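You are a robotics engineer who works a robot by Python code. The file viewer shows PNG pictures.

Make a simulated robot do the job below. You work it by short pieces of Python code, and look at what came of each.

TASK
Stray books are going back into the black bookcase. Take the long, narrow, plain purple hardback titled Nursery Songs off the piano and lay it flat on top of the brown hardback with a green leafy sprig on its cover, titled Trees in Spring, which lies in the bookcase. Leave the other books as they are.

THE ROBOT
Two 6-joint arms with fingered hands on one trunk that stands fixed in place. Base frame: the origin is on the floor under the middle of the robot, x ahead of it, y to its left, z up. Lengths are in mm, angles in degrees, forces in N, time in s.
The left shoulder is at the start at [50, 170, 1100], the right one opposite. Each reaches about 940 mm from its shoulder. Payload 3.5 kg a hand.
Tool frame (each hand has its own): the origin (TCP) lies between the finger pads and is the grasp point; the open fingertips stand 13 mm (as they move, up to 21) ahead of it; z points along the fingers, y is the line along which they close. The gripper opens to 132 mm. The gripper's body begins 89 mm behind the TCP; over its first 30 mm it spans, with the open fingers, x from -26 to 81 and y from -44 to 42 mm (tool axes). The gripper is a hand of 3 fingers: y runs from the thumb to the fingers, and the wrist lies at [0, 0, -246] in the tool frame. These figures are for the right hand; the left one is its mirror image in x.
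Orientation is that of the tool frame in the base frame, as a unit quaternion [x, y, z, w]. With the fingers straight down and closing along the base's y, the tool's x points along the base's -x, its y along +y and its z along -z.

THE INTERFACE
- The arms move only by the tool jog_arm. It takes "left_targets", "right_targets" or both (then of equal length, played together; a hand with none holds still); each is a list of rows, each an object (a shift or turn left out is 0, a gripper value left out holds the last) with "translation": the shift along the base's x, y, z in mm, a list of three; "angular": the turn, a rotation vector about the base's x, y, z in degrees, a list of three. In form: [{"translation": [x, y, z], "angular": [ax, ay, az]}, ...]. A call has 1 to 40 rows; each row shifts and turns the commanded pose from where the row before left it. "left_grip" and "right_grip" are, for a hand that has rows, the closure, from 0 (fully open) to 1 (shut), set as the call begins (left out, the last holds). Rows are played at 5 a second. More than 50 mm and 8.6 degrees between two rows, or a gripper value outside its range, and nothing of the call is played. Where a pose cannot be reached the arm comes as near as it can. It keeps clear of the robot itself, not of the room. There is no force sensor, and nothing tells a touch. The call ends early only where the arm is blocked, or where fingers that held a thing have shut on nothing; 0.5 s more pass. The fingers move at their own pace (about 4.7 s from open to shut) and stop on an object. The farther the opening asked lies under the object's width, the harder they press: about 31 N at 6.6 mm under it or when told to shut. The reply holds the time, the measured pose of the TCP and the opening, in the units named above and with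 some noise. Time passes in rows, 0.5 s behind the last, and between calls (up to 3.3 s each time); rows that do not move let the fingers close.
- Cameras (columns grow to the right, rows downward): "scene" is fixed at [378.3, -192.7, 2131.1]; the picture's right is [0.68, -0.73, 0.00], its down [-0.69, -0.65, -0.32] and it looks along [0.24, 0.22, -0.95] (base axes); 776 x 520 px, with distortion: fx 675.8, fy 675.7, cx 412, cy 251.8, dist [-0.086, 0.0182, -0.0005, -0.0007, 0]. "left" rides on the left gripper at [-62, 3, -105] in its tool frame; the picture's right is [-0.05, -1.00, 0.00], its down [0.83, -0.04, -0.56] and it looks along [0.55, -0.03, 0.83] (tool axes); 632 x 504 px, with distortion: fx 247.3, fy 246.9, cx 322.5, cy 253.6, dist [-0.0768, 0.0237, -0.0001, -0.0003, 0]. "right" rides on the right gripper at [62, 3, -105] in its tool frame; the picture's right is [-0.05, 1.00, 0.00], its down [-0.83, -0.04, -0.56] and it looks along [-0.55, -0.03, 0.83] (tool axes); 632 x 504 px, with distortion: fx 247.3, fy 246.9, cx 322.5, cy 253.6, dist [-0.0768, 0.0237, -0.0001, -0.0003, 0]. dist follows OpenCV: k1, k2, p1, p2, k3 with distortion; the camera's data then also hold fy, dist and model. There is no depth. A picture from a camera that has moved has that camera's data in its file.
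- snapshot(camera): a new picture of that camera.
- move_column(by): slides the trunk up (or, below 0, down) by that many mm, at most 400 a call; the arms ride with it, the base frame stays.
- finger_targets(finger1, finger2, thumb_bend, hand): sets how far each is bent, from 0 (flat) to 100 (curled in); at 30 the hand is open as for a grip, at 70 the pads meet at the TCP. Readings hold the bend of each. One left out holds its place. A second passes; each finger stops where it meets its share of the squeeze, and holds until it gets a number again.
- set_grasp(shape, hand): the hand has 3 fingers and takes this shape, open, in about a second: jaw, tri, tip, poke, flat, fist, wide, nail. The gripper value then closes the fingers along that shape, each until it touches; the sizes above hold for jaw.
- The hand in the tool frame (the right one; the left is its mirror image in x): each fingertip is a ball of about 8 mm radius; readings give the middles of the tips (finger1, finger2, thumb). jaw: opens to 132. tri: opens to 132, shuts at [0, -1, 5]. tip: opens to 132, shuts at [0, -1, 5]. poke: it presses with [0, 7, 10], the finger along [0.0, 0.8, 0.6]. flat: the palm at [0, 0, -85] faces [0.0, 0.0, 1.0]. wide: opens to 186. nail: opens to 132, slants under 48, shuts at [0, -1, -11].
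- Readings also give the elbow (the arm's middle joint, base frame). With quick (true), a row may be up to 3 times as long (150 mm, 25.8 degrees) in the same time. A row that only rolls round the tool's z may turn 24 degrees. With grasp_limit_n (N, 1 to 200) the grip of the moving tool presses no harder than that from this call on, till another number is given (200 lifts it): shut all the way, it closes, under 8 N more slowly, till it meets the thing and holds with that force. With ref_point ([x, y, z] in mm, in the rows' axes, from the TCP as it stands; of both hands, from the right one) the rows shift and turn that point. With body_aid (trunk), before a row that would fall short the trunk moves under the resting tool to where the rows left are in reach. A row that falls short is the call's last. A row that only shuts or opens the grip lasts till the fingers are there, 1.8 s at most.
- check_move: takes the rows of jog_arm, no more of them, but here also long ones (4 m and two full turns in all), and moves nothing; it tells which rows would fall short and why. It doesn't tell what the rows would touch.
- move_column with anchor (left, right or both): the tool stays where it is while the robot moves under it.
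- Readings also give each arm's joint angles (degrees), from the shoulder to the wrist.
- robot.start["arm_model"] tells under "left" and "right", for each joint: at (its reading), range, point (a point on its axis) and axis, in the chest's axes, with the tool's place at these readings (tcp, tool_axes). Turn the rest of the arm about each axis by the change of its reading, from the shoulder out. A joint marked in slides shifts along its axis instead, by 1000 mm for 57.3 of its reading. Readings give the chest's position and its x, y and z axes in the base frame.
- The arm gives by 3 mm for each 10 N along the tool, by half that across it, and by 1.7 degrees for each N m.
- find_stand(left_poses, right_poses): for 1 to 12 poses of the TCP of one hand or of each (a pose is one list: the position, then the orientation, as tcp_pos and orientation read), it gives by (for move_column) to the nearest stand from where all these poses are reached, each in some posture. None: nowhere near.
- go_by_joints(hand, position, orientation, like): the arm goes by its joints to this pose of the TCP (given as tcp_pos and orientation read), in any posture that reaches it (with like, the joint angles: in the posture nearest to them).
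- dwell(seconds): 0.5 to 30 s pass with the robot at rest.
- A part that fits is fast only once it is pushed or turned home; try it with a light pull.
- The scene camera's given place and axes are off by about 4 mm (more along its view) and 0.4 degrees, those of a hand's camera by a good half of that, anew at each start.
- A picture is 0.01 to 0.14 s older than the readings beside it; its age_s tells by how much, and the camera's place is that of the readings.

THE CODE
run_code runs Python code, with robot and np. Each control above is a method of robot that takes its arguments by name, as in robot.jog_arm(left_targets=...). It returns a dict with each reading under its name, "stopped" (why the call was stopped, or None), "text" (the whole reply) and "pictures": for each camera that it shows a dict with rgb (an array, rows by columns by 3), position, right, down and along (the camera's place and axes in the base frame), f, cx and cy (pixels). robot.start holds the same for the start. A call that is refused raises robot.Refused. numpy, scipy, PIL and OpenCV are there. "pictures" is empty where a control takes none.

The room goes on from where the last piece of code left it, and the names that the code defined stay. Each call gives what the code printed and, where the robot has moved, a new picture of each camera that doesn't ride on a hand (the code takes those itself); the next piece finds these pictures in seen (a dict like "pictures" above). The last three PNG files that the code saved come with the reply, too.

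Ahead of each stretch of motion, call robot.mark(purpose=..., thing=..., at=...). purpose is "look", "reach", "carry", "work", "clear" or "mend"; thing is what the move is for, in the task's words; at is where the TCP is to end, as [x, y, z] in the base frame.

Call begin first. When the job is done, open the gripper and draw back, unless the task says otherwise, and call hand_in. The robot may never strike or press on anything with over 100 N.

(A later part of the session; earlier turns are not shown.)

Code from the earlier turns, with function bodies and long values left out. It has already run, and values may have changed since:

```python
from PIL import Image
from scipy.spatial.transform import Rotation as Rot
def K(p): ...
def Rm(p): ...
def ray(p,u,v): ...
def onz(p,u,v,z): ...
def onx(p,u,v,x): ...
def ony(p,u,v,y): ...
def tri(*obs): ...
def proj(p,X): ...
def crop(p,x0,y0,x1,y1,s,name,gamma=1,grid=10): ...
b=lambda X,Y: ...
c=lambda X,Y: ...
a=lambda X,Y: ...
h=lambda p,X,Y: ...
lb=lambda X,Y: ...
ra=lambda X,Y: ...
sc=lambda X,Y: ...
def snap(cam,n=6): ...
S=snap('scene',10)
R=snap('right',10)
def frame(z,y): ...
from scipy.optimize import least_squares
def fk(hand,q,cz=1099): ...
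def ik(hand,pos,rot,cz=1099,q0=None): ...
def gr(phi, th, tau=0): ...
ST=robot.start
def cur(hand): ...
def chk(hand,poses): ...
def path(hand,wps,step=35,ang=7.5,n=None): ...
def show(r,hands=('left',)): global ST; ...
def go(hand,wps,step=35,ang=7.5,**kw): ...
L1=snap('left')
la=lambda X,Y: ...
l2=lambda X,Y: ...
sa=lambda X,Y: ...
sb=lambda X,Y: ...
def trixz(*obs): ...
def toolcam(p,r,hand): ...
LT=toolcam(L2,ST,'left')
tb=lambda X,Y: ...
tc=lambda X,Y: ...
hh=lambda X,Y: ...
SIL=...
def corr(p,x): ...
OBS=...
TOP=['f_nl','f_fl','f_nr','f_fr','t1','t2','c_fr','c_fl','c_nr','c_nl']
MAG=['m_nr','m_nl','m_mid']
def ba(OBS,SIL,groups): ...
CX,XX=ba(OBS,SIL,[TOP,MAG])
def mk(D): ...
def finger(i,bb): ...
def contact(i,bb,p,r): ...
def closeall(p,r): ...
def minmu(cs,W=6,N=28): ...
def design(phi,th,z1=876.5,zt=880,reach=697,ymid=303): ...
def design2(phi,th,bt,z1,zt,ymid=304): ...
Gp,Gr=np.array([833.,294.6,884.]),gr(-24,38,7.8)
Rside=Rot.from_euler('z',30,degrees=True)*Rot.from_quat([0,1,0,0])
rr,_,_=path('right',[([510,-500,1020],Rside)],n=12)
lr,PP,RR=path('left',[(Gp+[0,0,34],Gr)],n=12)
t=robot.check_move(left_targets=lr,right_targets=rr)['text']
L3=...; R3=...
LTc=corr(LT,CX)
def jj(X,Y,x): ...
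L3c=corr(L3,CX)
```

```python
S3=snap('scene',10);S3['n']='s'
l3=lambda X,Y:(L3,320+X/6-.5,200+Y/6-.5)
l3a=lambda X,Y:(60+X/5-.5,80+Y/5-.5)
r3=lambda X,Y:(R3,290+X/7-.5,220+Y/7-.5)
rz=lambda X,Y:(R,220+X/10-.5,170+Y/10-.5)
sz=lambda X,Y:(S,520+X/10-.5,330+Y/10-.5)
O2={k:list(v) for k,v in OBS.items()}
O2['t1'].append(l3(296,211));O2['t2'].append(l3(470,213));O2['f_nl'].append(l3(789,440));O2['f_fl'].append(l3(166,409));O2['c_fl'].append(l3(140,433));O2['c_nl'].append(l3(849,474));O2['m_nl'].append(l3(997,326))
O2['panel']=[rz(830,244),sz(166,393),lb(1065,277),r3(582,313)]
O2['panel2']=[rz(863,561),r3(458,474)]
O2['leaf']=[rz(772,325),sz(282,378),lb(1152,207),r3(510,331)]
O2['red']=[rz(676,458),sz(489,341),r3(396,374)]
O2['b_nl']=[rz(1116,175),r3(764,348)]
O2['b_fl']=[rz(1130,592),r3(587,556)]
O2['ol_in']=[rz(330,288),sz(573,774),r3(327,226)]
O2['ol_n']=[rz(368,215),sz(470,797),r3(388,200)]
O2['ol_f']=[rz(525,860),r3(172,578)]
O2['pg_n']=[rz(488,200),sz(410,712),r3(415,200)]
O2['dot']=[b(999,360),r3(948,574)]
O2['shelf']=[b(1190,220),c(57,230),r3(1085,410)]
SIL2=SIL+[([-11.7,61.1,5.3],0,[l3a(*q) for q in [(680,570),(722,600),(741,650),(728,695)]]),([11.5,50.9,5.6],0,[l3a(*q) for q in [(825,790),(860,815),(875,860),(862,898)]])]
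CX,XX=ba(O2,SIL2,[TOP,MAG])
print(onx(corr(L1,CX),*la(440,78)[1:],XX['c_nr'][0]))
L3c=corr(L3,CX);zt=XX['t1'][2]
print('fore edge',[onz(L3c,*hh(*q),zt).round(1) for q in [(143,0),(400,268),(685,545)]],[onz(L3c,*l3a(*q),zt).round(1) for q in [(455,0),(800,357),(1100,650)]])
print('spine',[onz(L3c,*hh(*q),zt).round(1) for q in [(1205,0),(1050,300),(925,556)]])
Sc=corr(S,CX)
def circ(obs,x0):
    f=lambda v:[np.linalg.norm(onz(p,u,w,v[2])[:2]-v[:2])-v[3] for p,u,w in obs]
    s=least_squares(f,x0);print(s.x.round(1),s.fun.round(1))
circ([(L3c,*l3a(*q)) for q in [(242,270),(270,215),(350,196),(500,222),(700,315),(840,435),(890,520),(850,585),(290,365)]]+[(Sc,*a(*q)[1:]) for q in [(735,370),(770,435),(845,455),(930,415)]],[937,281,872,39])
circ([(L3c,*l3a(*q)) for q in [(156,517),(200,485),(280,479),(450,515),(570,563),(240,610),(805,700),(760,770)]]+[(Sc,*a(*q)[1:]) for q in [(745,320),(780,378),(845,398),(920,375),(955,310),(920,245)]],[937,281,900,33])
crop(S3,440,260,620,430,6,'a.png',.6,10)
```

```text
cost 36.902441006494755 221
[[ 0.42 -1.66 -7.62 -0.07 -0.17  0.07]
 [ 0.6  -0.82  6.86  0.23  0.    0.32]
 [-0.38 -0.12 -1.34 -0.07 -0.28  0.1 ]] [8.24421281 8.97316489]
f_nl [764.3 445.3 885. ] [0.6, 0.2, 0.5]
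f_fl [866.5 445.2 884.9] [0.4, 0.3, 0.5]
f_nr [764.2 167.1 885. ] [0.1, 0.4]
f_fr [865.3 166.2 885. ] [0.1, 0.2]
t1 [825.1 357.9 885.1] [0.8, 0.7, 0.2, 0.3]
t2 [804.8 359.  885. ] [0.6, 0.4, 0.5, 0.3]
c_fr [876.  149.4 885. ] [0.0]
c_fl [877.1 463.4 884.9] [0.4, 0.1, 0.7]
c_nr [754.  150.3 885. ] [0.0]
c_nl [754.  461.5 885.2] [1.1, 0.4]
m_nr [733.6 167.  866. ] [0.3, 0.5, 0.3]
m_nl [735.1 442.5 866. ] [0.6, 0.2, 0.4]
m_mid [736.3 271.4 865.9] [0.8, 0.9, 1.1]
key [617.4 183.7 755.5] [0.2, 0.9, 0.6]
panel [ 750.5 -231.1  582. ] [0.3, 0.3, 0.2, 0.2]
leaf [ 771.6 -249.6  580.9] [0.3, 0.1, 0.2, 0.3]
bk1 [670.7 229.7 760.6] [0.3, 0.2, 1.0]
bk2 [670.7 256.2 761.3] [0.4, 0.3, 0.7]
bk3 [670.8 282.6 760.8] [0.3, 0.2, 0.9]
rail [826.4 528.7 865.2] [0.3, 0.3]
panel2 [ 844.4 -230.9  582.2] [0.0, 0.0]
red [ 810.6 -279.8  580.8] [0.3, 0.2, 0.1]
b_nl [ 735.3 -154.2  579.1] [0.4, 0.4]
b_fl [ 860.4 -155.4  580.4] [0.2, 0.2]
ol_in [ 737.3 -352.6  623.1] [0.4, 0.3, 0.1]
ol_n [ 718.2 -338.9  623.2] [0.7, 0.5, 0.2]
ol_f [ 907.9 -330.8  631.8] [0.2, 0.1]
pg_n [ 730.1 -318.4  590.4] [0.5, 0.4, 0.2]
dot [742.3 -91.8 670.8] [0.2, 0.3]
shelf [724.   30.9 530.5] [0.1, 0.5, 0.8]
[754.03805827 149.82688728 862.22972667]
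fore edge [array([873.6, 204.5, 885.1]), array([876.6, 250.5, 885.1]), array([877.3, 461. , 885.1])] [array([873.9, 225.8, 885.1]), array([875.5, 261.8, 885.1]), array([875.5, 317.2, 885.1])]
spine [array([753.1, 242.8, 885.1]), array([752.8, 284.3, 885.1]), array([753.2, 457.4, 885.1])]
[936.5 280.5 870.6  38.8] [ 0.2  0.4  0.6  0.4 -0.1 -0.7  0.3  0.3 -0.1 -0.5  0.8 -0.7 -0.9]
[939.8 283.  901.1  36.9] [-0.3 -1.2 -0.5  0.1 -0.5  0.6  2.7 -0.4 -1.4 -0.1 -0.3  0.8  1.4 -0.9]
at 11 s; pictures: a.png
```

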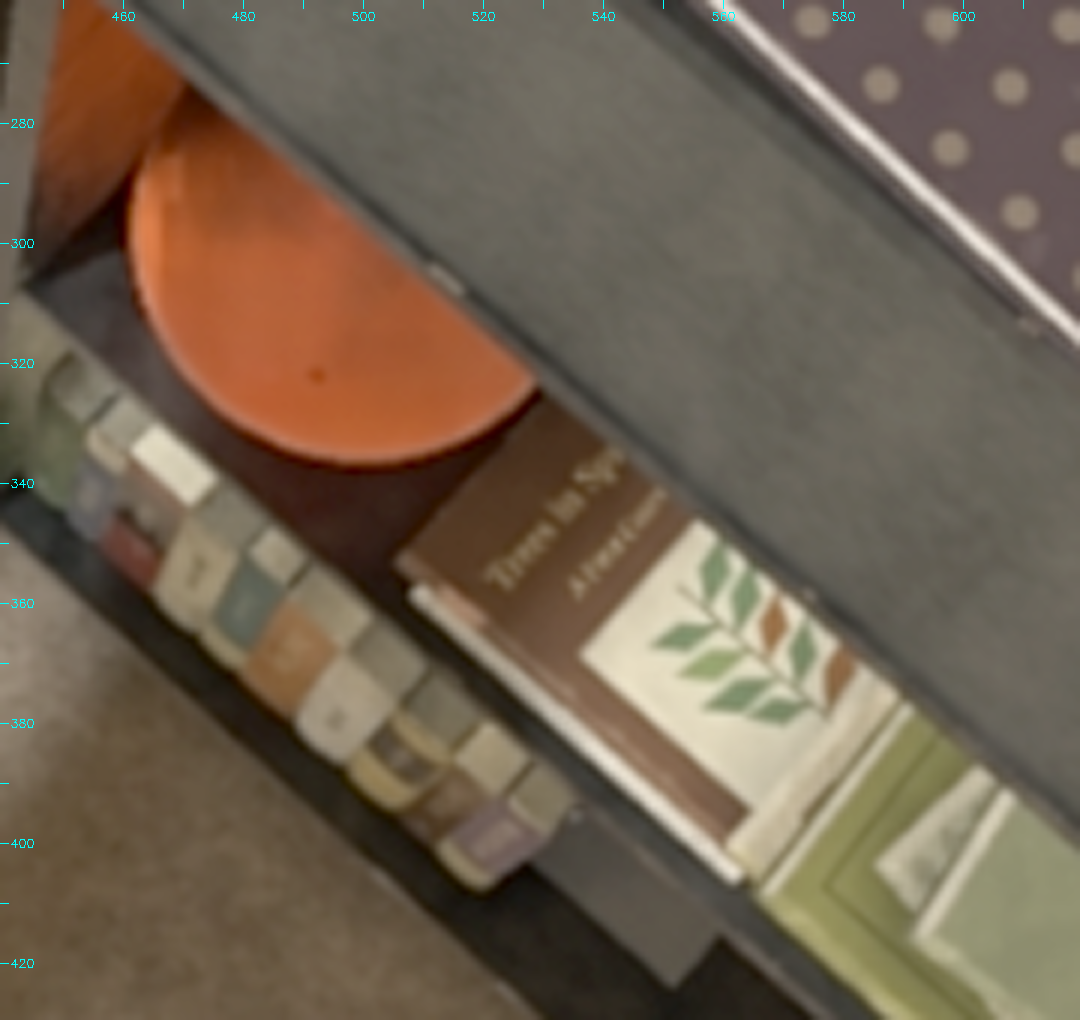

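```python
FT={'b':[0,30,38,44,70],'y':[98,74.4,61.1,50.9,8],'z':[-9,4.8,5.3,5.6,5],'a':[25,12,-7,-20,-70]}
TT={'b':[0,15,30,44,70],'y':[96.1,85.9,75,52,9],'z':[-9.2,-2.1,3.8,4.5,4],'a':[21,15,9,-20,-70]}
def mk(D): return (lambda b_:np.interp(b_,D['b'],D['y'])),(lambda y:np.interp(y,D['y'][::-1],D['z'][::-1])),(lambda b_:np.interp(b_,D['b'],D['a']))
FM=[mk(FT),mk(FT),mk(TT)]
LO=np.array([752,150,863.5]);HI=np.array([875.3,462,885.5])
def design3(phi,th,bt,z2,zt,ymid=305):
    def f(v):
        p,r=v[:3],gr(phi,th,v[3]);t=[p+r.apply(finger(i,bb)[0]) for i,bb in enumerate([v[4],v[5],bt])]
        return [t[1][2]-z2,t[2][2]-zt,(t[0][1]+t[1][1]+2*t[2][1])/4-ymid,t[0][0]-885,t[1][0]-883.6,t[2][0]-743]
    v=least_squares(f,[830,300,885,5,40,42]).x;return v[:3],gr(phi,th,v[3]),v[3]
for phi,th,bt,z2,zt in [(-24,38,5,885,874),(-26,38,5,885,874),(-27,38,5,885,874),(-28,38,5,884.5,874.5),(-26,40,5,885,874),(-27,40,5,884.5,874.5),(-28,40,5,884,875),(-27,41,5,884.5,874.5),(-26,42,5,885,874.5)]:
    p,r,tau=design3(phi,th,bt,z2,zt);cs=closeall(p,r)
    print(phi,th,p.round(1),round(tau,2),'reach',np.linalg.norm(p+r.apply([0,0,-246])-[50,169.8,1099.7]).round(1),[(round(c_[0],1),c_[3].round(1)) for c_ in cs],round(minmu(cs),2),'cam',round(min((p+r.apply([-81,y,-89]))[2] for y in(-20,25))-885.5))
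    print('   gam',[round(np.degrees(np.arcsin(-c_[2][2]))) for c_ in cs],'sens',[round(minmu(closeall(p+d,r)),2).item() for d in ([0,0,2],[0,0,-2])],chk('left',[(p,r)])[:60].split('\n')[0])
```

```text
-24 38 [829.5 298.4 877.1] 5.21 reach 702.4 [(32.4, array([891.8, 263.7, 872.2])), (42.1, array([883.7, 288.4, 885. ])), (5.1, array([743.1, 332.3, 874. ]))] 0.64 cam 10
   gam [28, 3, 0] sens [0.63, 0.65] left hand would fall short: row 1 (row 1: joint 3 at its end
-26 38 [828.3 298.4 876.9] 5.13 reach 696.9 [(28.0, array([894. , 258.5, 873.3])), (41.0, array([883.8, 285.6, 885. ])), (5.1, array([743.1, 335.3, 874. ]))] 0.79 cam 10
   gam [35, 9, 0] sens [0.8, 0.8] every row is in reach
-27 38 [827.6 298.4 876.9] 5.09 reach 694.2 [(25.7, array([893.9, 256. , 874.2])), (40.4, array([883.8, 284.1, 885. ])), (5.1, array([743.1, 336.8, 874. ]))] 0.85 cam 10
   gam [37, 10, 0] sens [0.84, 0.83] every row is in reach
-28 38 [826.9 298.5 876.7] 4.66 reach 692.6 [(22.8, array([894. , 253.1, 874.7])), (39.6, array([884. , 282.6, 884.6])), (5.1, array([743.1, 338.4, 874.5]))] 0.88 cam 10
   gam [37, 13, 0] sens [0.88, 0.89] every row is in reach
-26 40 [828.3 298.4 876.7] 4.9 reach 695.5 [(26.8, array([894.9, 258.1, 873.1])), (41.0, array([883.8, 285.5, 885. ])), (5.1, array([743.1, 335.1, 874. ]))] 0.81 cam 6
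   gam [36, 9, 0] sens [0.82, 0.75] every row is in reach
-27 40 [827.7 298.4 876.5] 4.48 reach 693.7 [(23.9, array([895.1, 255.2, 873.5])), (40.3, array([884. , 284. , 884.5])), (5.1, array([743.1, 336.6, 874.5]))] 0.87 cam 6
   gam [38, 12, 0] sens [0.87, 0.83] every row is in reach
-28 40 [827.  298.5 876.3] 4.06 reach 691.9 [(20.8, array([895.3, 252.2, 874. ])), (39.6, array([884.2, 282.4, 884.1])), (5.1, array([743.1, 338.2, 875. ]))] 0.94 cam 5
   gam [40, 14, 0] sens [0.93, 0.92] every row is in reach
-27 41 [827.7 298.4 876.4] 4.37 reach 693.0 [(23.1, array([895.6, 254.9, 873.4])), (40.3, array([884. , 283.9, 884.5])), (5.1, array([743.1, 336.5, 874.5]))] 0.89 cam 3
   gam [39, 12, 0] sens [0.89, 0.79] every row is in reach
-26 42 [828.4 298.4 876.7] 4.48 reach 694.7 [(25.5, array([895.9, 257.6, 872.8])), (41.0, array([883.8, 285.3, 885. ])), (5.1, array([743.1, 334.9, 874.5]))] 0.8 cam 2
   gam [35, 9, 0] sens [0.86, 0.68] every row is in reach
at 11 s; pictures: scene
```

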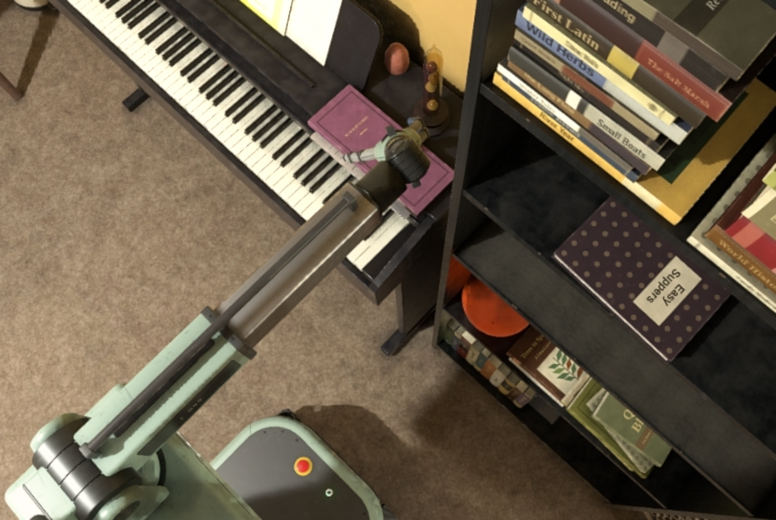

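```python
for ymid in (295,285,275):
  for phi,th,bt,z2,zt in [(-23,39,4,886.5,874.5),(-24,39,4,886,874.5),(-25,39,4,885.5,874.5)]:
    p,r,tau=design3(phi,th,bt,z2,zt,ymid);cs0=closeall(p,r);cs=closeall(p+[2,0,0],r)
    print(ymid,phi,th,p.round(1),round(tau,2),'reach',np.linalg.norm(p+r.apply([0,0,-246])-[50,169.8,1099.7]).round(1),[(round(c_[0],1),c_[3].round(1)) for c_ in cs0],'cam',round(min((p+r.apply([-81,y,-89]))[2] for y in(-20,25))-885.5))
    print('   gam',[round(np.degrees(np.arcsin(-c_[2][2]))) for c_ in cs],'mu',[round(minmu(cs,W),2).item() for W in(2.5,4.5,6.5)],'sens',[round(minmu(closeall(p+d,r),5),2).item() for d in ([2,0,2],[2,0,-2])],'thermo',round(np.linalg.norm(cs0[0][3][:2]-[936.5,280.5])-39-8.3,1))
```

```text
295 -23 39 [830.8 288.3 878.1] 5.68 reach 703.8 [(35.9, array([888.8, 257.2, 873. ])), (43.1, array([883.5, 279.9, 886.5])), (4.0, array([743. , 320.6, 874.5]))] cam 9
   gam [14, 5, 2] mu [0.45, 0.48, 0.53] sens [0.66, 0.45] thermo 5.8
295 -24 39 [830.3 288.2 877.7] 5.45 reach 701.6 [(33.8, array([890.6, 254.6, 872.7])), (42.7, array([883.6, 278.5, 886. ])), (4.1, array([743.1, 322.1, 874.5]))] cam 8
   gam [19, 2, 2] mu [0.49, 0.5, 0.53] sens [0.63, 0.51] thermo 5.4
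295 -25 39 [829.7 288.2 877.3] 5.21 reach 699.4 [(31.5, array([893. , 251.8, 872.6])), (42.1, array([883.6, 277.2, 885.5])), (4.1, array([743.1, 323.5, 874.5]))] cam 8
   gam [25, 2, 0] mu [0.57, 0.57, 0.58] sens [0.63, 0.59] thermo 4.9
285 -23 39 [830.8 278.3 878.1] 5.68 reach 704.1 [(35.9, array([888.8, 247.2, 873. ])), (43.1, array([883.5, 269.9, 886.5])), (4.0, array([743. , 310.6, 874.5]))] cam 9
   gam [14, 5, 2] mu [0.45, 0.51, 0.62] sens [0.76, 0.48] thermo 10.9
285 -24 39 [830.3 278.2 877.7] 5.45 reach 701.9 [(33.8, array([890.6, 244.6, 872.7])), (42.7, array([883.6, 268.5, 886. ])), (4.1, array([743.1, 312.1, 874.5]))] cam 8
   gam [19, 2, 2] mu [0.48, 0.51, 0.58] sens [0.7, 0.52] thermo 10.9
285 -25 39 [829.7 278.2 877.3] 5.21 reach 699.7 [(31.5, array([893. , 241.8, 872.6])), (42.1, array([883.6, 267.2, 885.5])), (4.1, array([743.1, 313.5, 874.5]))] cam 8
   gam [25, 2, 0] mu [0.55, 0.56, 0.61] sens [0.66, 0.58] thermo 11.0
275 -23 39 [830.8 268.3 878.1] 5.68 reach 704.6 [(35.9, array([888.8, 237.2, 873. ])), (43.1, array([883.5, 259.9, 886.5])), (4.0, array([743. , 300.6, 874.5]))] cam 9
   gam [14, 5, 2] mu [0.46, 0.57, 0.74] sens [0.88, 0.54] thermo 17.2
275 -24 39 [830.3 268.2 877.7] 5.45 reach 702.4 [(33.8, array([890.6, 234.6, 872.7])), (42.7, array([883.6, 258.5, 886. ])), (4.1, array([743.1, 302.1, 874.5]))] cam 8
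   gam [19, 2, 2] mu [0.47, 0.54, 0.67] sens [0.79, 0.55] thermo 17.6
275 -25 39 [829.7 268.2 877.3] 5.21 reach 700.1 [(31.5, array([893. , 231.8, 872.6])), (42.1, array([883.6, 257.2, 885.5])), (4.1, array([743.1, 303.5, 874.5]))] cam 8
   gam [25, 2, 0] mu [0.54, 0.57, 0.68] sens [0.73, 0.6] thermo 18.0
at 11 s; pictures: none, as the robot has not moved
```

```python
show(robot.finger_targets(finger2=43,thumb_bend=0,hand='left'))
```

```text
t 11.9 stopped None chest [-0.2, -0.2, 1099.7]
left {'tcp_pos': [833.3, 295.2, 918.4], 'orientation': [0.778, 0.531, 0.31, -0.125], 'width': 142.5, 'shape': 'fingers', 'bend': [38.0, 43.0, 31.0], 'fingertips': [[-11.7, 61.1, 5.3], [11.5, 52.0, 5.3], [0.1, -96.1, -9.2]], 'joint angles': [-0.3, 90.9, 0.0, 15.8, -34.0, -70.6, -15.2]}
at 12 s; pictures: scene
```

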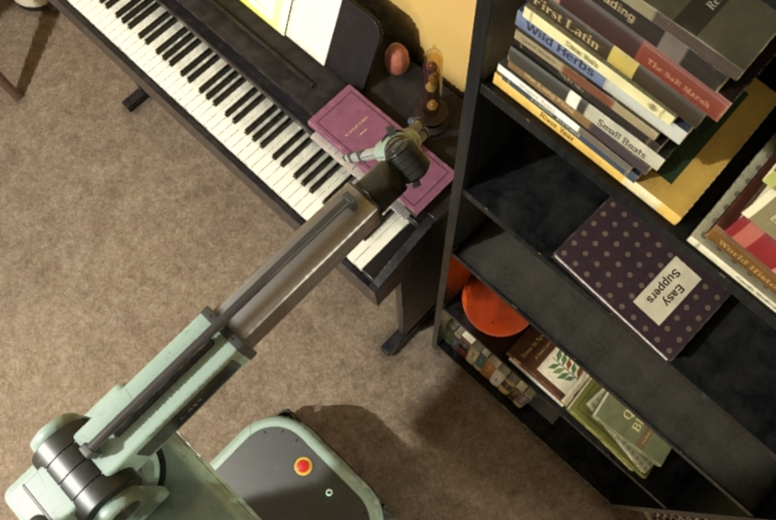

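```python
Gp,Gr=np.array([829.7,283.2,877.2]),gr(-25,39,5.45)
print(np.linalg.norm(Gp+Gr.apply([0,0,-246])-[50,169.8,1099.7]),[contact(i,bb,Gp,Gr)[0] for i,bb in enumerate([29,40,0])])
t=chk('left',[(Gp+[0,0,14],Gr),(Gp,Gr)]);print(t)
if t.startswith('every'):
    robot.mark(purpose='reach',thing='purple hardback Nursery Songs',at=[830,283,877])
    show(robot.finger_targets(finger1=29,finger2=40,hand='left'))
    go('left',[(Gp+[0,0,15],Gr)],step=10)
    L4=snap('left');L4['n']='l'
    crop(L4,0,0,632,504,2,'a.png',.6,20)
    p,r=cur('left');print(p+r.apply(ST['left_fingertips']))
```

```text
698.8236215062732 [np.float64(1.4072998808785577), np.float64(3.137777603402496), np.float64(2.9919667252271385)]
every row is in reach
left fingertips at the last pose, as now bent (base frame): [[883.0, 250.0, 871.0], [882.0, 272.0, 885.0], [740.0, 317.0, 875.0]]
t 13.0 stopped None chest [-0.2, -0.2, 1099.7]
left {'tcp_pos': [833.3, 295.2, 918.4], 'orientation': [0.778, 0.531, 0.31, -0.125], 'width': 158.3, 'shape': 'fingers', 'bend': [28.0, 40.0, 29.0], 'fingertips': [[-12.0, 75.9, 5.4], [12.5, 56.6, 5.1], [-0.5, -96.0, -10.4]], 'joint angles': [-0.3, 90.9, 0.0, 15.8, -34.0, -70.6, -15.2]}
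t 14.4 stopped None chest [-0.2, -0.2, 1099.7]
left {'tcp_pos': [827.1, 282.1, 891.1], 'orientation': [0.786, 0.52, 0.305, -0.14], 'width': 158.3, 'shape': 'fingers', 'bend': [28.0, 40.0, 0.0], 'fingertips': [[-12.0, 75.9, 5.4], [12.5, 56.6, 5.1], [-0.5, -96.0, -10.4]], 'joint angles': [-1.6, 88.7, 0.0, 15.8, -35.4, -70.4, -14.7]}
[[894.0857527  244.3075457  886.78614627]
 [883.28194213 270.18194412 900.44715589]
 [736.89229103 316.51682778 889.5311764 ]]
at 14 s; pictures: scene, a.png
```

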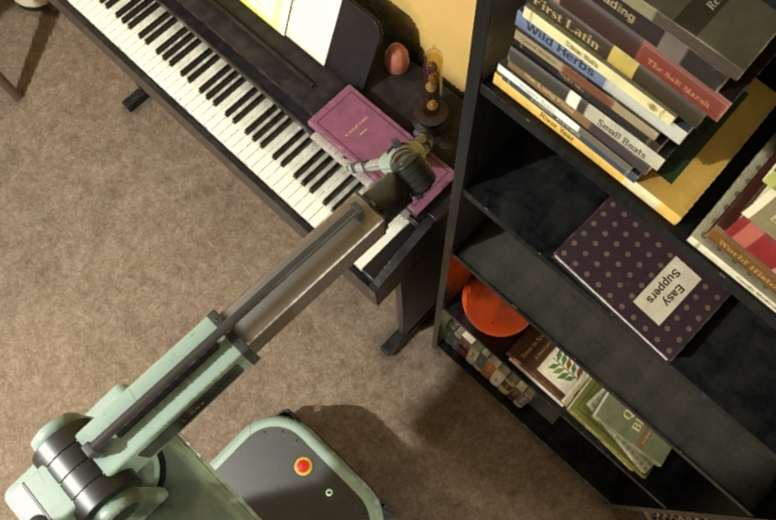

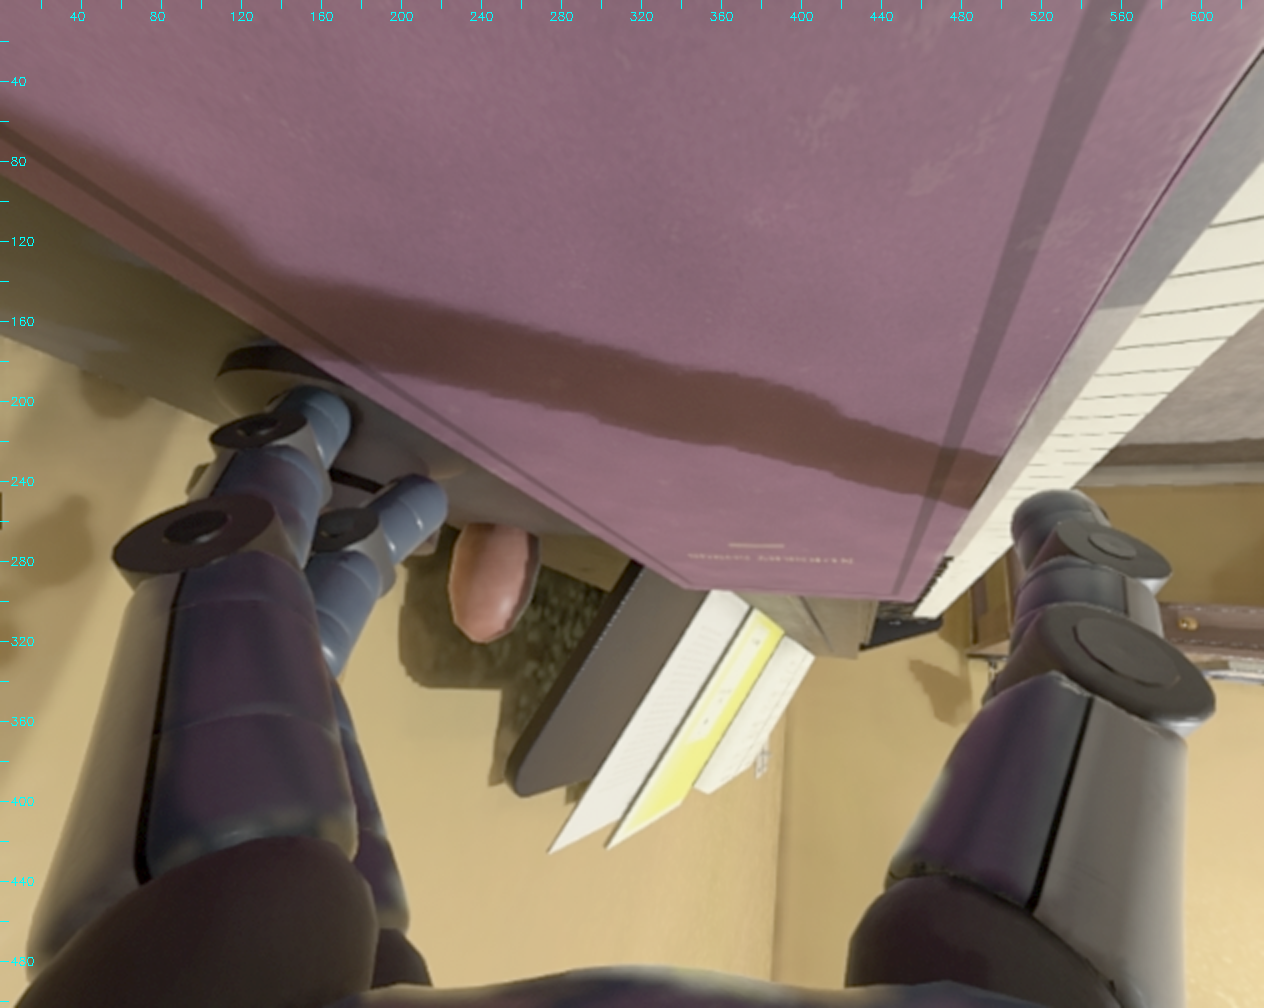

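```python
L4c=corr(L4,CX);print(L4c['position'])
for z in (884,885,886):
    print(z,'fore',[onz(L4c,*hh(*q),z).round(1)[:2] for q in [(0,173),(380,405),(560,515),(686,588)]],'spine',[onz(L4c,*hh(*q),z).round(1)[:2] for q in [(1263,52),(1105,303),(1000,470),(915,600)]])
print(proj(L4c,[XX[k] for k in('f_nl','f_fl','t1','t2')])*2+1)
p,r=cur('left');print((Gr*r.inv()).as_rotvec(degrees=True),fk('left',ST['left_joint angles'],1099.7)[0])
```

```text
[779.21527068 186.98369634 931.57880667]
884 fore [array([876.4, 193. ]), array([877.1, 249.8]), array([877.8, 327.3]), array([875.5, 463. ])] spine [array([751.7, 223.1]), array([750.9, 248.6]), array([751.4, 299.4]), array([753.6, 464. ])]
885 fore [array([874.3, 192.9]), array([875.1, 248.5]), array([875.8, 324.3]), array([873.4, 457.2])] spine [array([752.3, 222.3]), array([751.5, 247.3]), array([752. , 297.1]), array([754.1, 458.2])]
886 fore [array([872.3, 192.7]), array([873. , 247.2]), array([873.7, 321.4]), array([871.4, 451.4])] spine [array([752.8, 221.6]), array([752.1, 246. ]), array([752.5, 294.7]), array([754.7, 452.4])]
[[894.31074935 594.34317223]
 [691.22725738 584.40640102]
 [726.37976567 543.96411342]
 [783.14377499 545.45374829]]
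[0.17056251 0.0515198  0.00341661] [827.30224195 282.58248203 893.87411783]
at 14 s; pictures: none, as the robot has not moved
```

```python
Gp=np.array([829.7,283.2,876.5])
go('left',[(Gp+[0,0,10],Gr),(Gp,Gr)],step=5)
L5=snap('left');L5['n']='l'
crop(L5,0,0,632,504,2,'a.png',.6,20)
p,r=cur('left');print(p+r.apply(ST['left_fingertips']))
```

```text
NOT MOVED left hand would fall short: row 2 (row 2: joint 3 at its end (1 is at the shoulder); short by 5.0 mm and 0.0 degrees; no clear posture reaches the last pose from here; it does with the tool turned by [13.0, -24.0, -11.0] degrees about the base axes; with body_aid the robot looks for a place from which the rows are in reach)
left fingertips at the last pose, as now bent (base frame): [[899.0, 245.0, 872.0], [889.0, 271.0, 885.0], [742.0, 318.0, 876.0]]
[[894.0857527  244.3075457  886.78614627]
 [883.28194213 270.18194412 900.44715589]
 [736.89229103 316.51682778 889.5311764 ]]
at 14 s; pictures: scene, a.png
```

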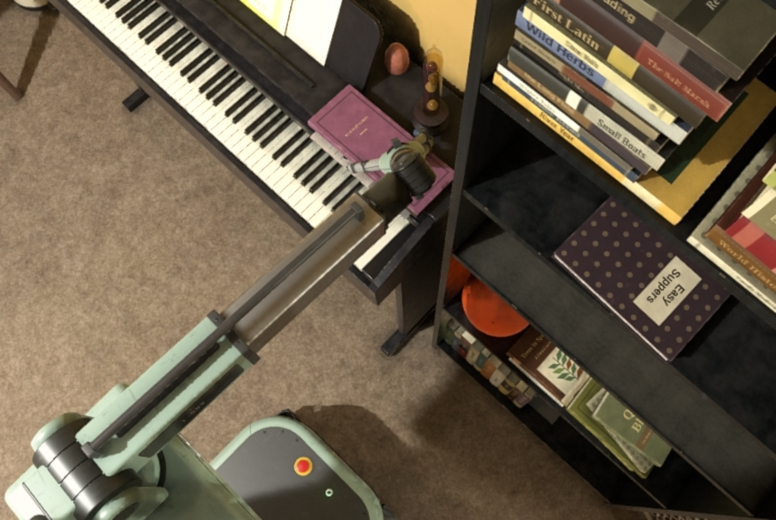

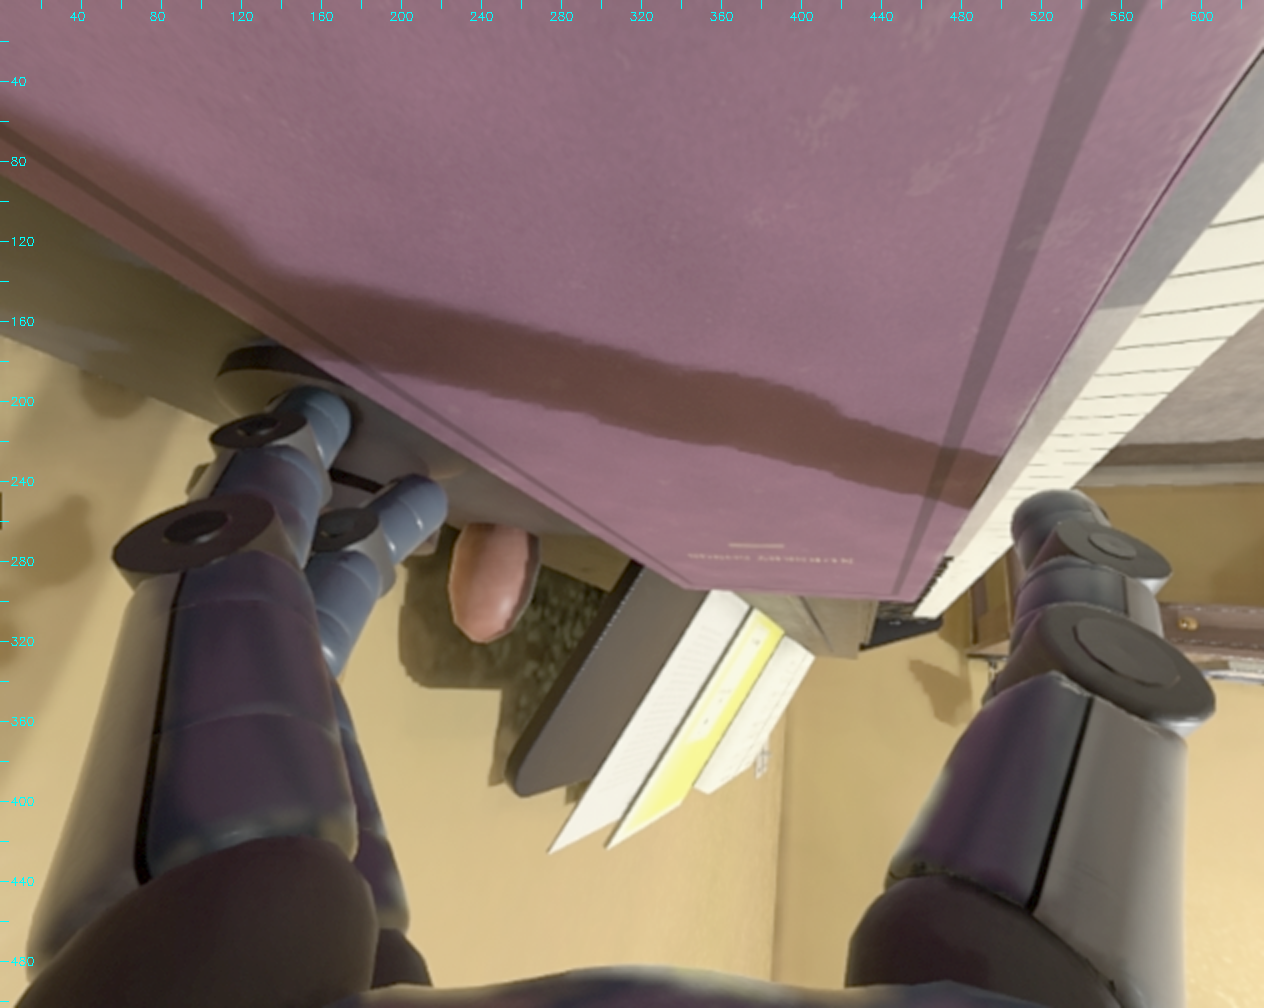

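```python
Gr=gr(-25.3,39,5.95)
p,r=cur('left');rv=(Gr*r.inv()).as_rotvec(degrees=True)
rows=[{'translation':[0,0,-2],'angular':list(map(float,rv))},{'translation':[0,0,-4]},{'translation':[0,0,-4]},{'translation':[0,0,-3]},{'translation':[0,0,-1.8]}]
t=robot.check_move(left_targets=rows)['text'];print(t)
if t.startswith('every'):
    show(robot.jog_arm(left_targets=rows))
    L5=snap('left');L5['n']='l'
    crop(L5,0,0,632,504,2,'a.png',.6,20)
    p,r=cur('left');print(p+r.apply(ST['left_fingertips']))
```

```text
every row is in reach
left fingertips at the last pose, as now bent (base frame): [[897.0, 244.0, 873.0], [886.0, 269.0, 886.0], [740.0, 317.0, 875.0]]
t 16.0 stopped None chest [-0.2, -0.2, 1099.7]
left {'tcp_pos': [828.9, 281.9, 876.8], 'orientation': [0.788, 0.517, 0.304, -0.139], 'width': 158.3, 'shape': 'fingers', 'bend': [28.0, 40.0, 0.0], 'fingertips': [[-12.0, 75.9, 5.4], [12.5, 56.6, 5.1], [-0.5, -96.0, -10.4]], 'joint angles': [-1.6, 87.5, 0.0, 15.9, -35.5, -69.2, -14.4]}
[[895.6034959  243.62552677 872.36397332]
 [885.01971779 269.59442083 886.01791714]
 [738.93590588 316.9565517  875.41798994]]
at 16 s; pictures: scene, a.png
```

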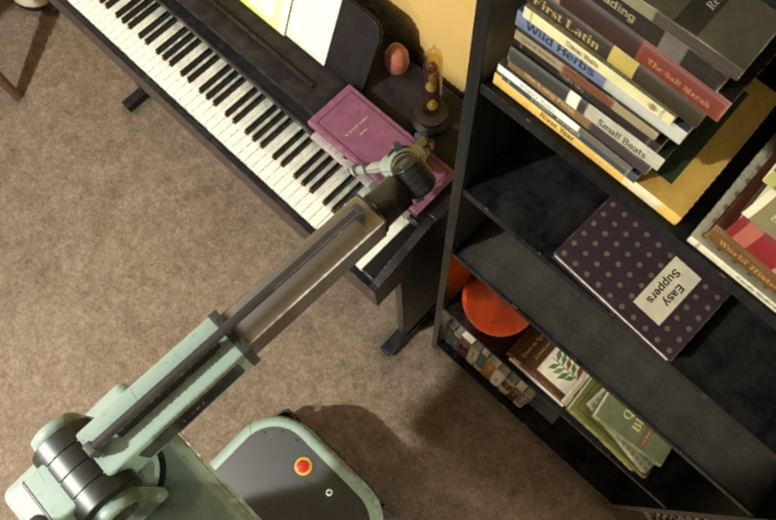

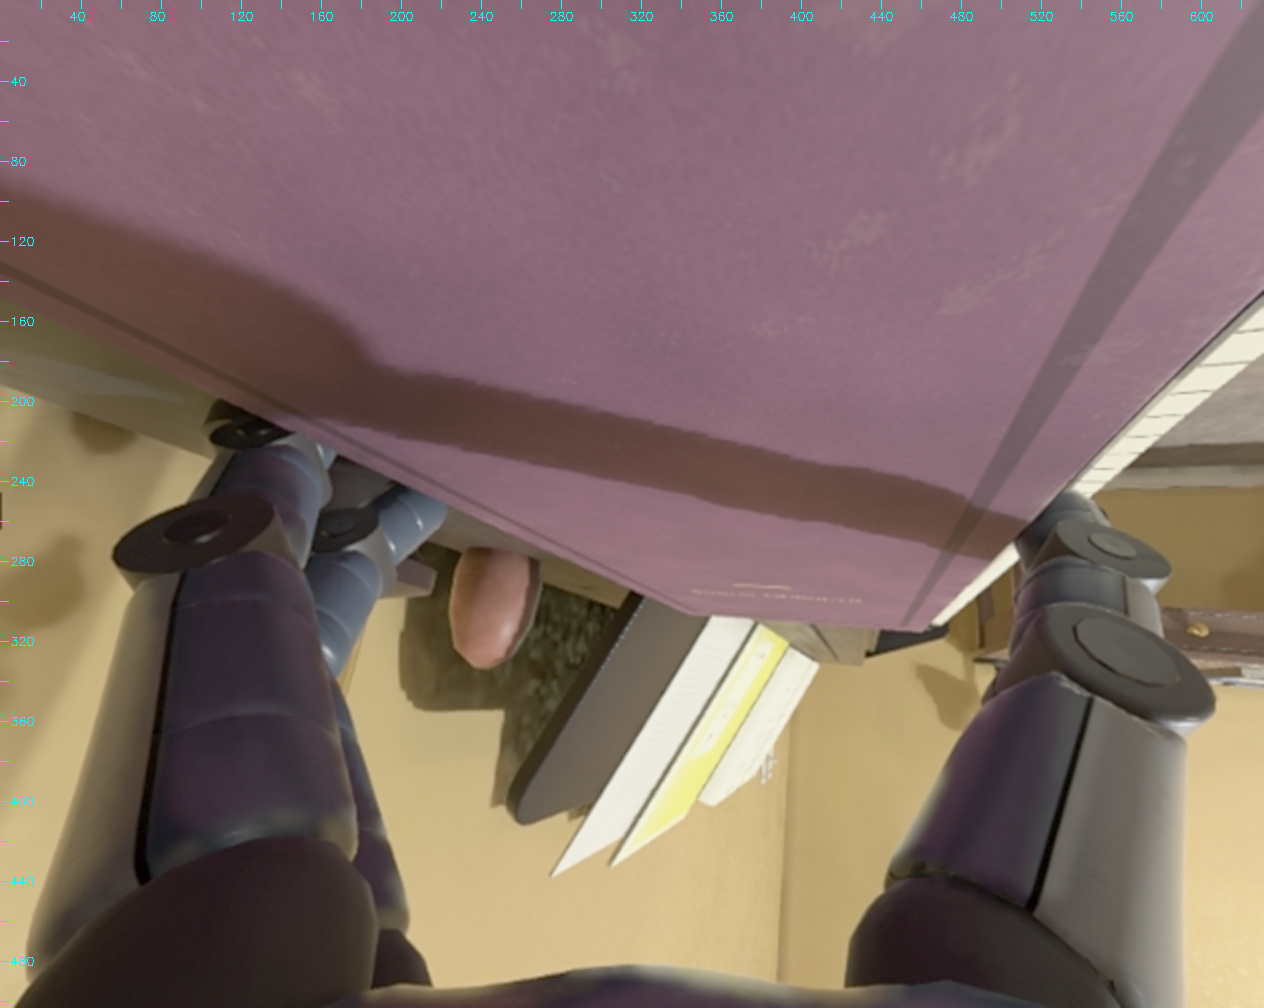

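```python
L5c=corr(L5,CX)
for z in (884,885,886):
    print(z,'fore',[onz(L5c,*hh(*q),z).round(1)[:2] for q in [(0,303),(335,452),(560,553)]],'spine',[onz(L5c,*hh(*q),z).round(1)[:2] for q in [(1263,291),(1070,487)]])
show(robot.finger_targets(finger1=39,finger2=49,thumb_bend=14,hand='left'))
L6=snap('left');L6['n']='l'
crop(L6,0,0,632,504,2,'a.png',.6,20)
p,r=cur('left');print(p+r.apply(ST['left_fingertips']));print(ST['text'])
```

```text
884 fore [array([878.9, 196.4]), array([877.2, 241. ]), array([874.4, 321.1])] spine [array([751.7, 230. ]), array([751.3, 271.3])]
885 fore [array([875.9, 196. ]), array([874.2, 239.3]), array([871.5, 317. ])] spine [array([752.6, 228.6]), array([752.2, 268.7])]
886 fore [array([872.9, 195.7]), array([871.3, 237.6]), array([868.6, 312.9])] spine [array([753.5, 227.3]), array([753.1, 266. ])]
t 17.4 stopped None chest [-0.4, -0.3, 1099.7]
left {'tcp_pos': [829.3, 282.8, 880.6], 'orientation': [0.783, 0.522, 0.309, -0.139], 'width': 140.0, 'shape': 'fingers', 'bend': [38.0, 45.0, 28.0], 'fingertips': [[-12.3, 61.0, 4.6], [11.6, 50.0, 4.7], [-0.2, -92.9, -6.2]], 'joint angles': [-1.7, 87.6, 0.0, 15.9, -35.9, -69.3, -13.4]}
[[882.69027795 250.87648332 875.71970251]
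 [879.10884028 272.9906775  889.51664856]
 [743.25736679 318.00828139 875.50763404]]
clock: 17.4
left_tcp_pos: [829.3, 282.8, 880.6]
left_orientation: [0.783, 0.522, 0.309, -0.139]
left_width: 140.0
left_shape: fingers
left_bend: [38.0, 45.0, 28.0]
left_fingertips: [[-12.3, 61.0, 4.6], [11.6, 50.0, 4.7], [-0.2, -92.9, -6.2]]
left_joint angles: [-1.7, 87.6, 0.0, 15.9, -35.9, -69.3, -13.4]
left_elbow: [644.6, 151.5, 1071.2]
right_tcp_pos: [512.1, -499.6, 1021.0]
right_orientation: [-0.257, 0.966, -0.003, 0.002]
right_width: 131.8
right_shape: jaw
right_bend: [30.0, 30.0, 30.0]
right_fingertips: [[11.5, 73.4, 4.7], [-11.6, 74.2, 5.0], [0.0, -75.0, 4.0]]
right_joint angles: [35.5, 106.6, 0.0, 9.7, -0.1, -106.2, -155.3]
right_elbow: [432.9, -445.3, 1240.2]
trunk travel left (down, up): [-585.0, 125.0]
chest position: [-0.4, -0.3, 1099.7]
chest axes: [[1.0, 0.0, -0.0001], [0.0, 1.0, 0.0005], [0.0001, -0.0005, 1.0]]
at 17 s; pictures: scene, a.png
```

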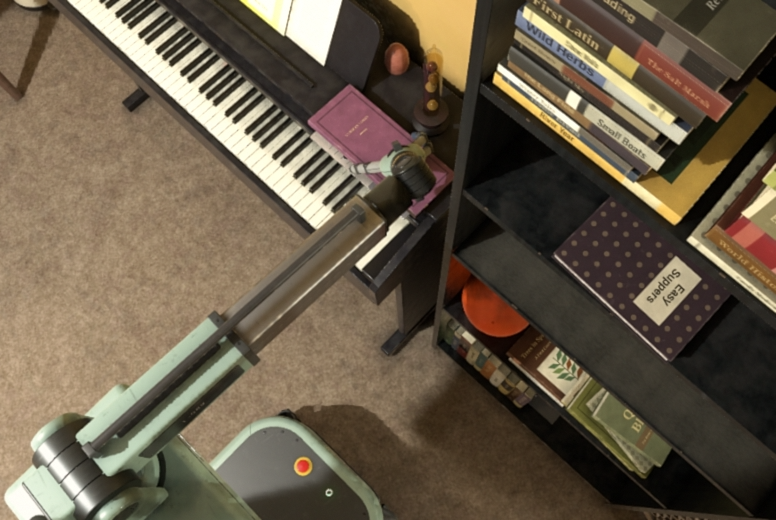

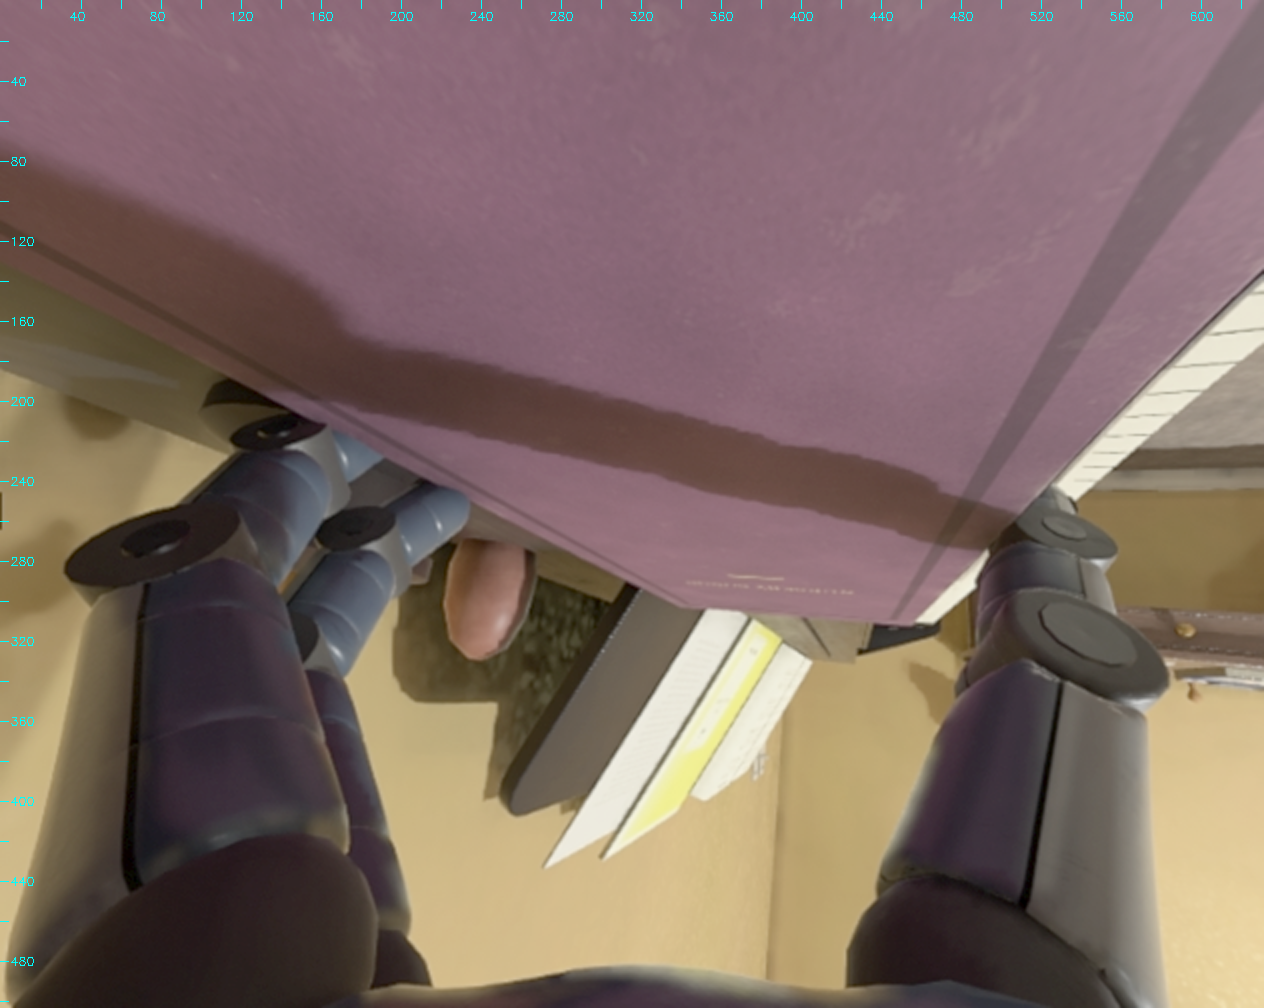

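```python
L6c=corr(L6,CX)
for z in (884,885):
    print(z,'fore',[onz(L6c,*hh(*q),z).round(1)[:2] for q in [(0,262),(385,459),(560,547),(682,606)]],'spine',[onz(L6c,*hh(*q),z).round(1)[:2] for q in [(1263,272),(1055,487),(917,624)]])
robot.mark(purpose='mend',thing='grip on the purple hardback Nursery Songs',at=[829,282,875])
show(robot.finger_targets(finger1=30,finger2=41,hand='left'))
def tips():
    p,r=cur('left');print((p+r.apply(ST['left_fingertips'])).round(1))
tips()
L7=snap('left');L7['n']='l'
crop(L7,0,0,632,504,2,'a.png',.6,20)
```

```text
884 fore [array([876.5, 194. ]), array([877.9, 252.4]), array([878.2, 327.5]), array([876.8, 459.2])] spine [array([750.6, 228.7]), array([750.5, 275.3]), array([753.7, 460. ])]
885 fore [array([873.8, 193.7]), array([875.2, 250.5]), array([875.5, 323.5]), array([874.1, 451.4])] spine [array([751.5, 227.5]), array([751.4, 272.7]), array([754.5, 452.2])]
t 18.4 stopped None chest [-0.8, -0.7, 1099.0]
left {'tcp_pos': [826.5, 283.3, 882.6], 'orientation': [0.784, 0.522, 0.305, -0.142], 'width': 143.6, 'shape': 'fingers', 'bend': [30.0, 39.0, 25.0], 'fingertips': [[-12.3, 73.3, 6.8], [12.3, 58.0, 5.7], [-0.1, -84.8, -1.1]], 'joint angles': [-1.6, 87.8, 0.0, 15.8, -35.8, -69.9, -13.8]}
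[[891.8 247.6 876.7]
 [884.2 271.3 891.4]
 [749.4 317.8 875.3]]
at 18 s; pictures: scene, a.png
```

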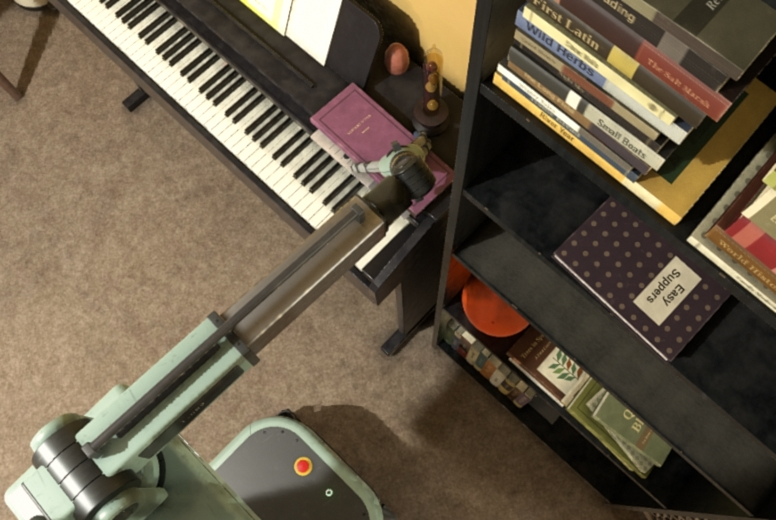

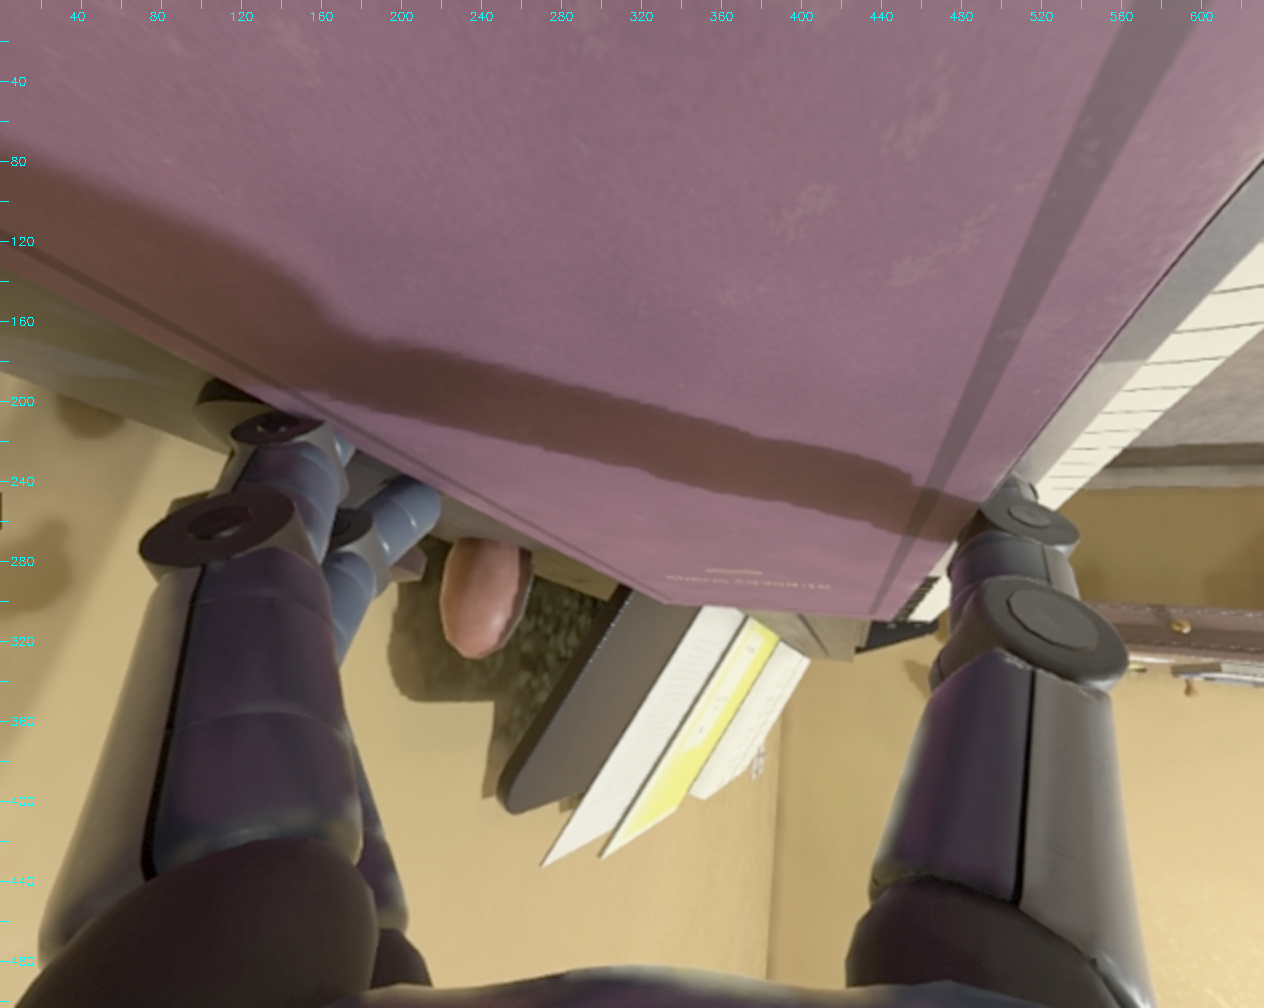

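```python
S7=snap('scene',10);S7['n']='s'
A=[]
for p in (S,S7):
    crop(p,295,70,465,235,4,'t.png',.6,10);A.append(np.array(Image.open('t.png')))
Image.fromarray(np.hstack(A)).save('a.png')
A=[]
for p in (S,S7):
    crop(p,300,110,350,165,12,'t.png',.8,5);A.append(np.array(Image.open('t.png')))
Image.fromarray(np.hstack(A)).save('b.png')
L7c=corr(L7,CX)
for z in (884,885):
    print(z,'fore',[onz(L7c,*hh(*q),z).round(1)[:2] for q in [(0,270),(400,472),(560,552),(665,603)]],'spine',[onz(L7c,*hh(*q),z).round(1)[:2] for q in [(1263,160),(1092,362),(897,618)]])
R7=snap('right');crop(R7,540,380,632,504,8,'c.png',.7,10)
```

```text
884 fore [array([876.9, 196.4]), array([879.1, 261.8]), array([880.8, 337.9]), array([882.5, 456. ])] spine [array([753.2, 220.6]), array([754.3, 242.6]), array([760.2, 453.8])]
885 fore [array([874.2, 196.1]), array([876.3, 259.7]), array([878. , 333.7]), array([879.6, 448.5])] spine [array([753.9, 219.6]), array([754.9, 241. ]), array([760.7, 446.4])]
at 18 s; pictures: t.png, b.png, c.png
```

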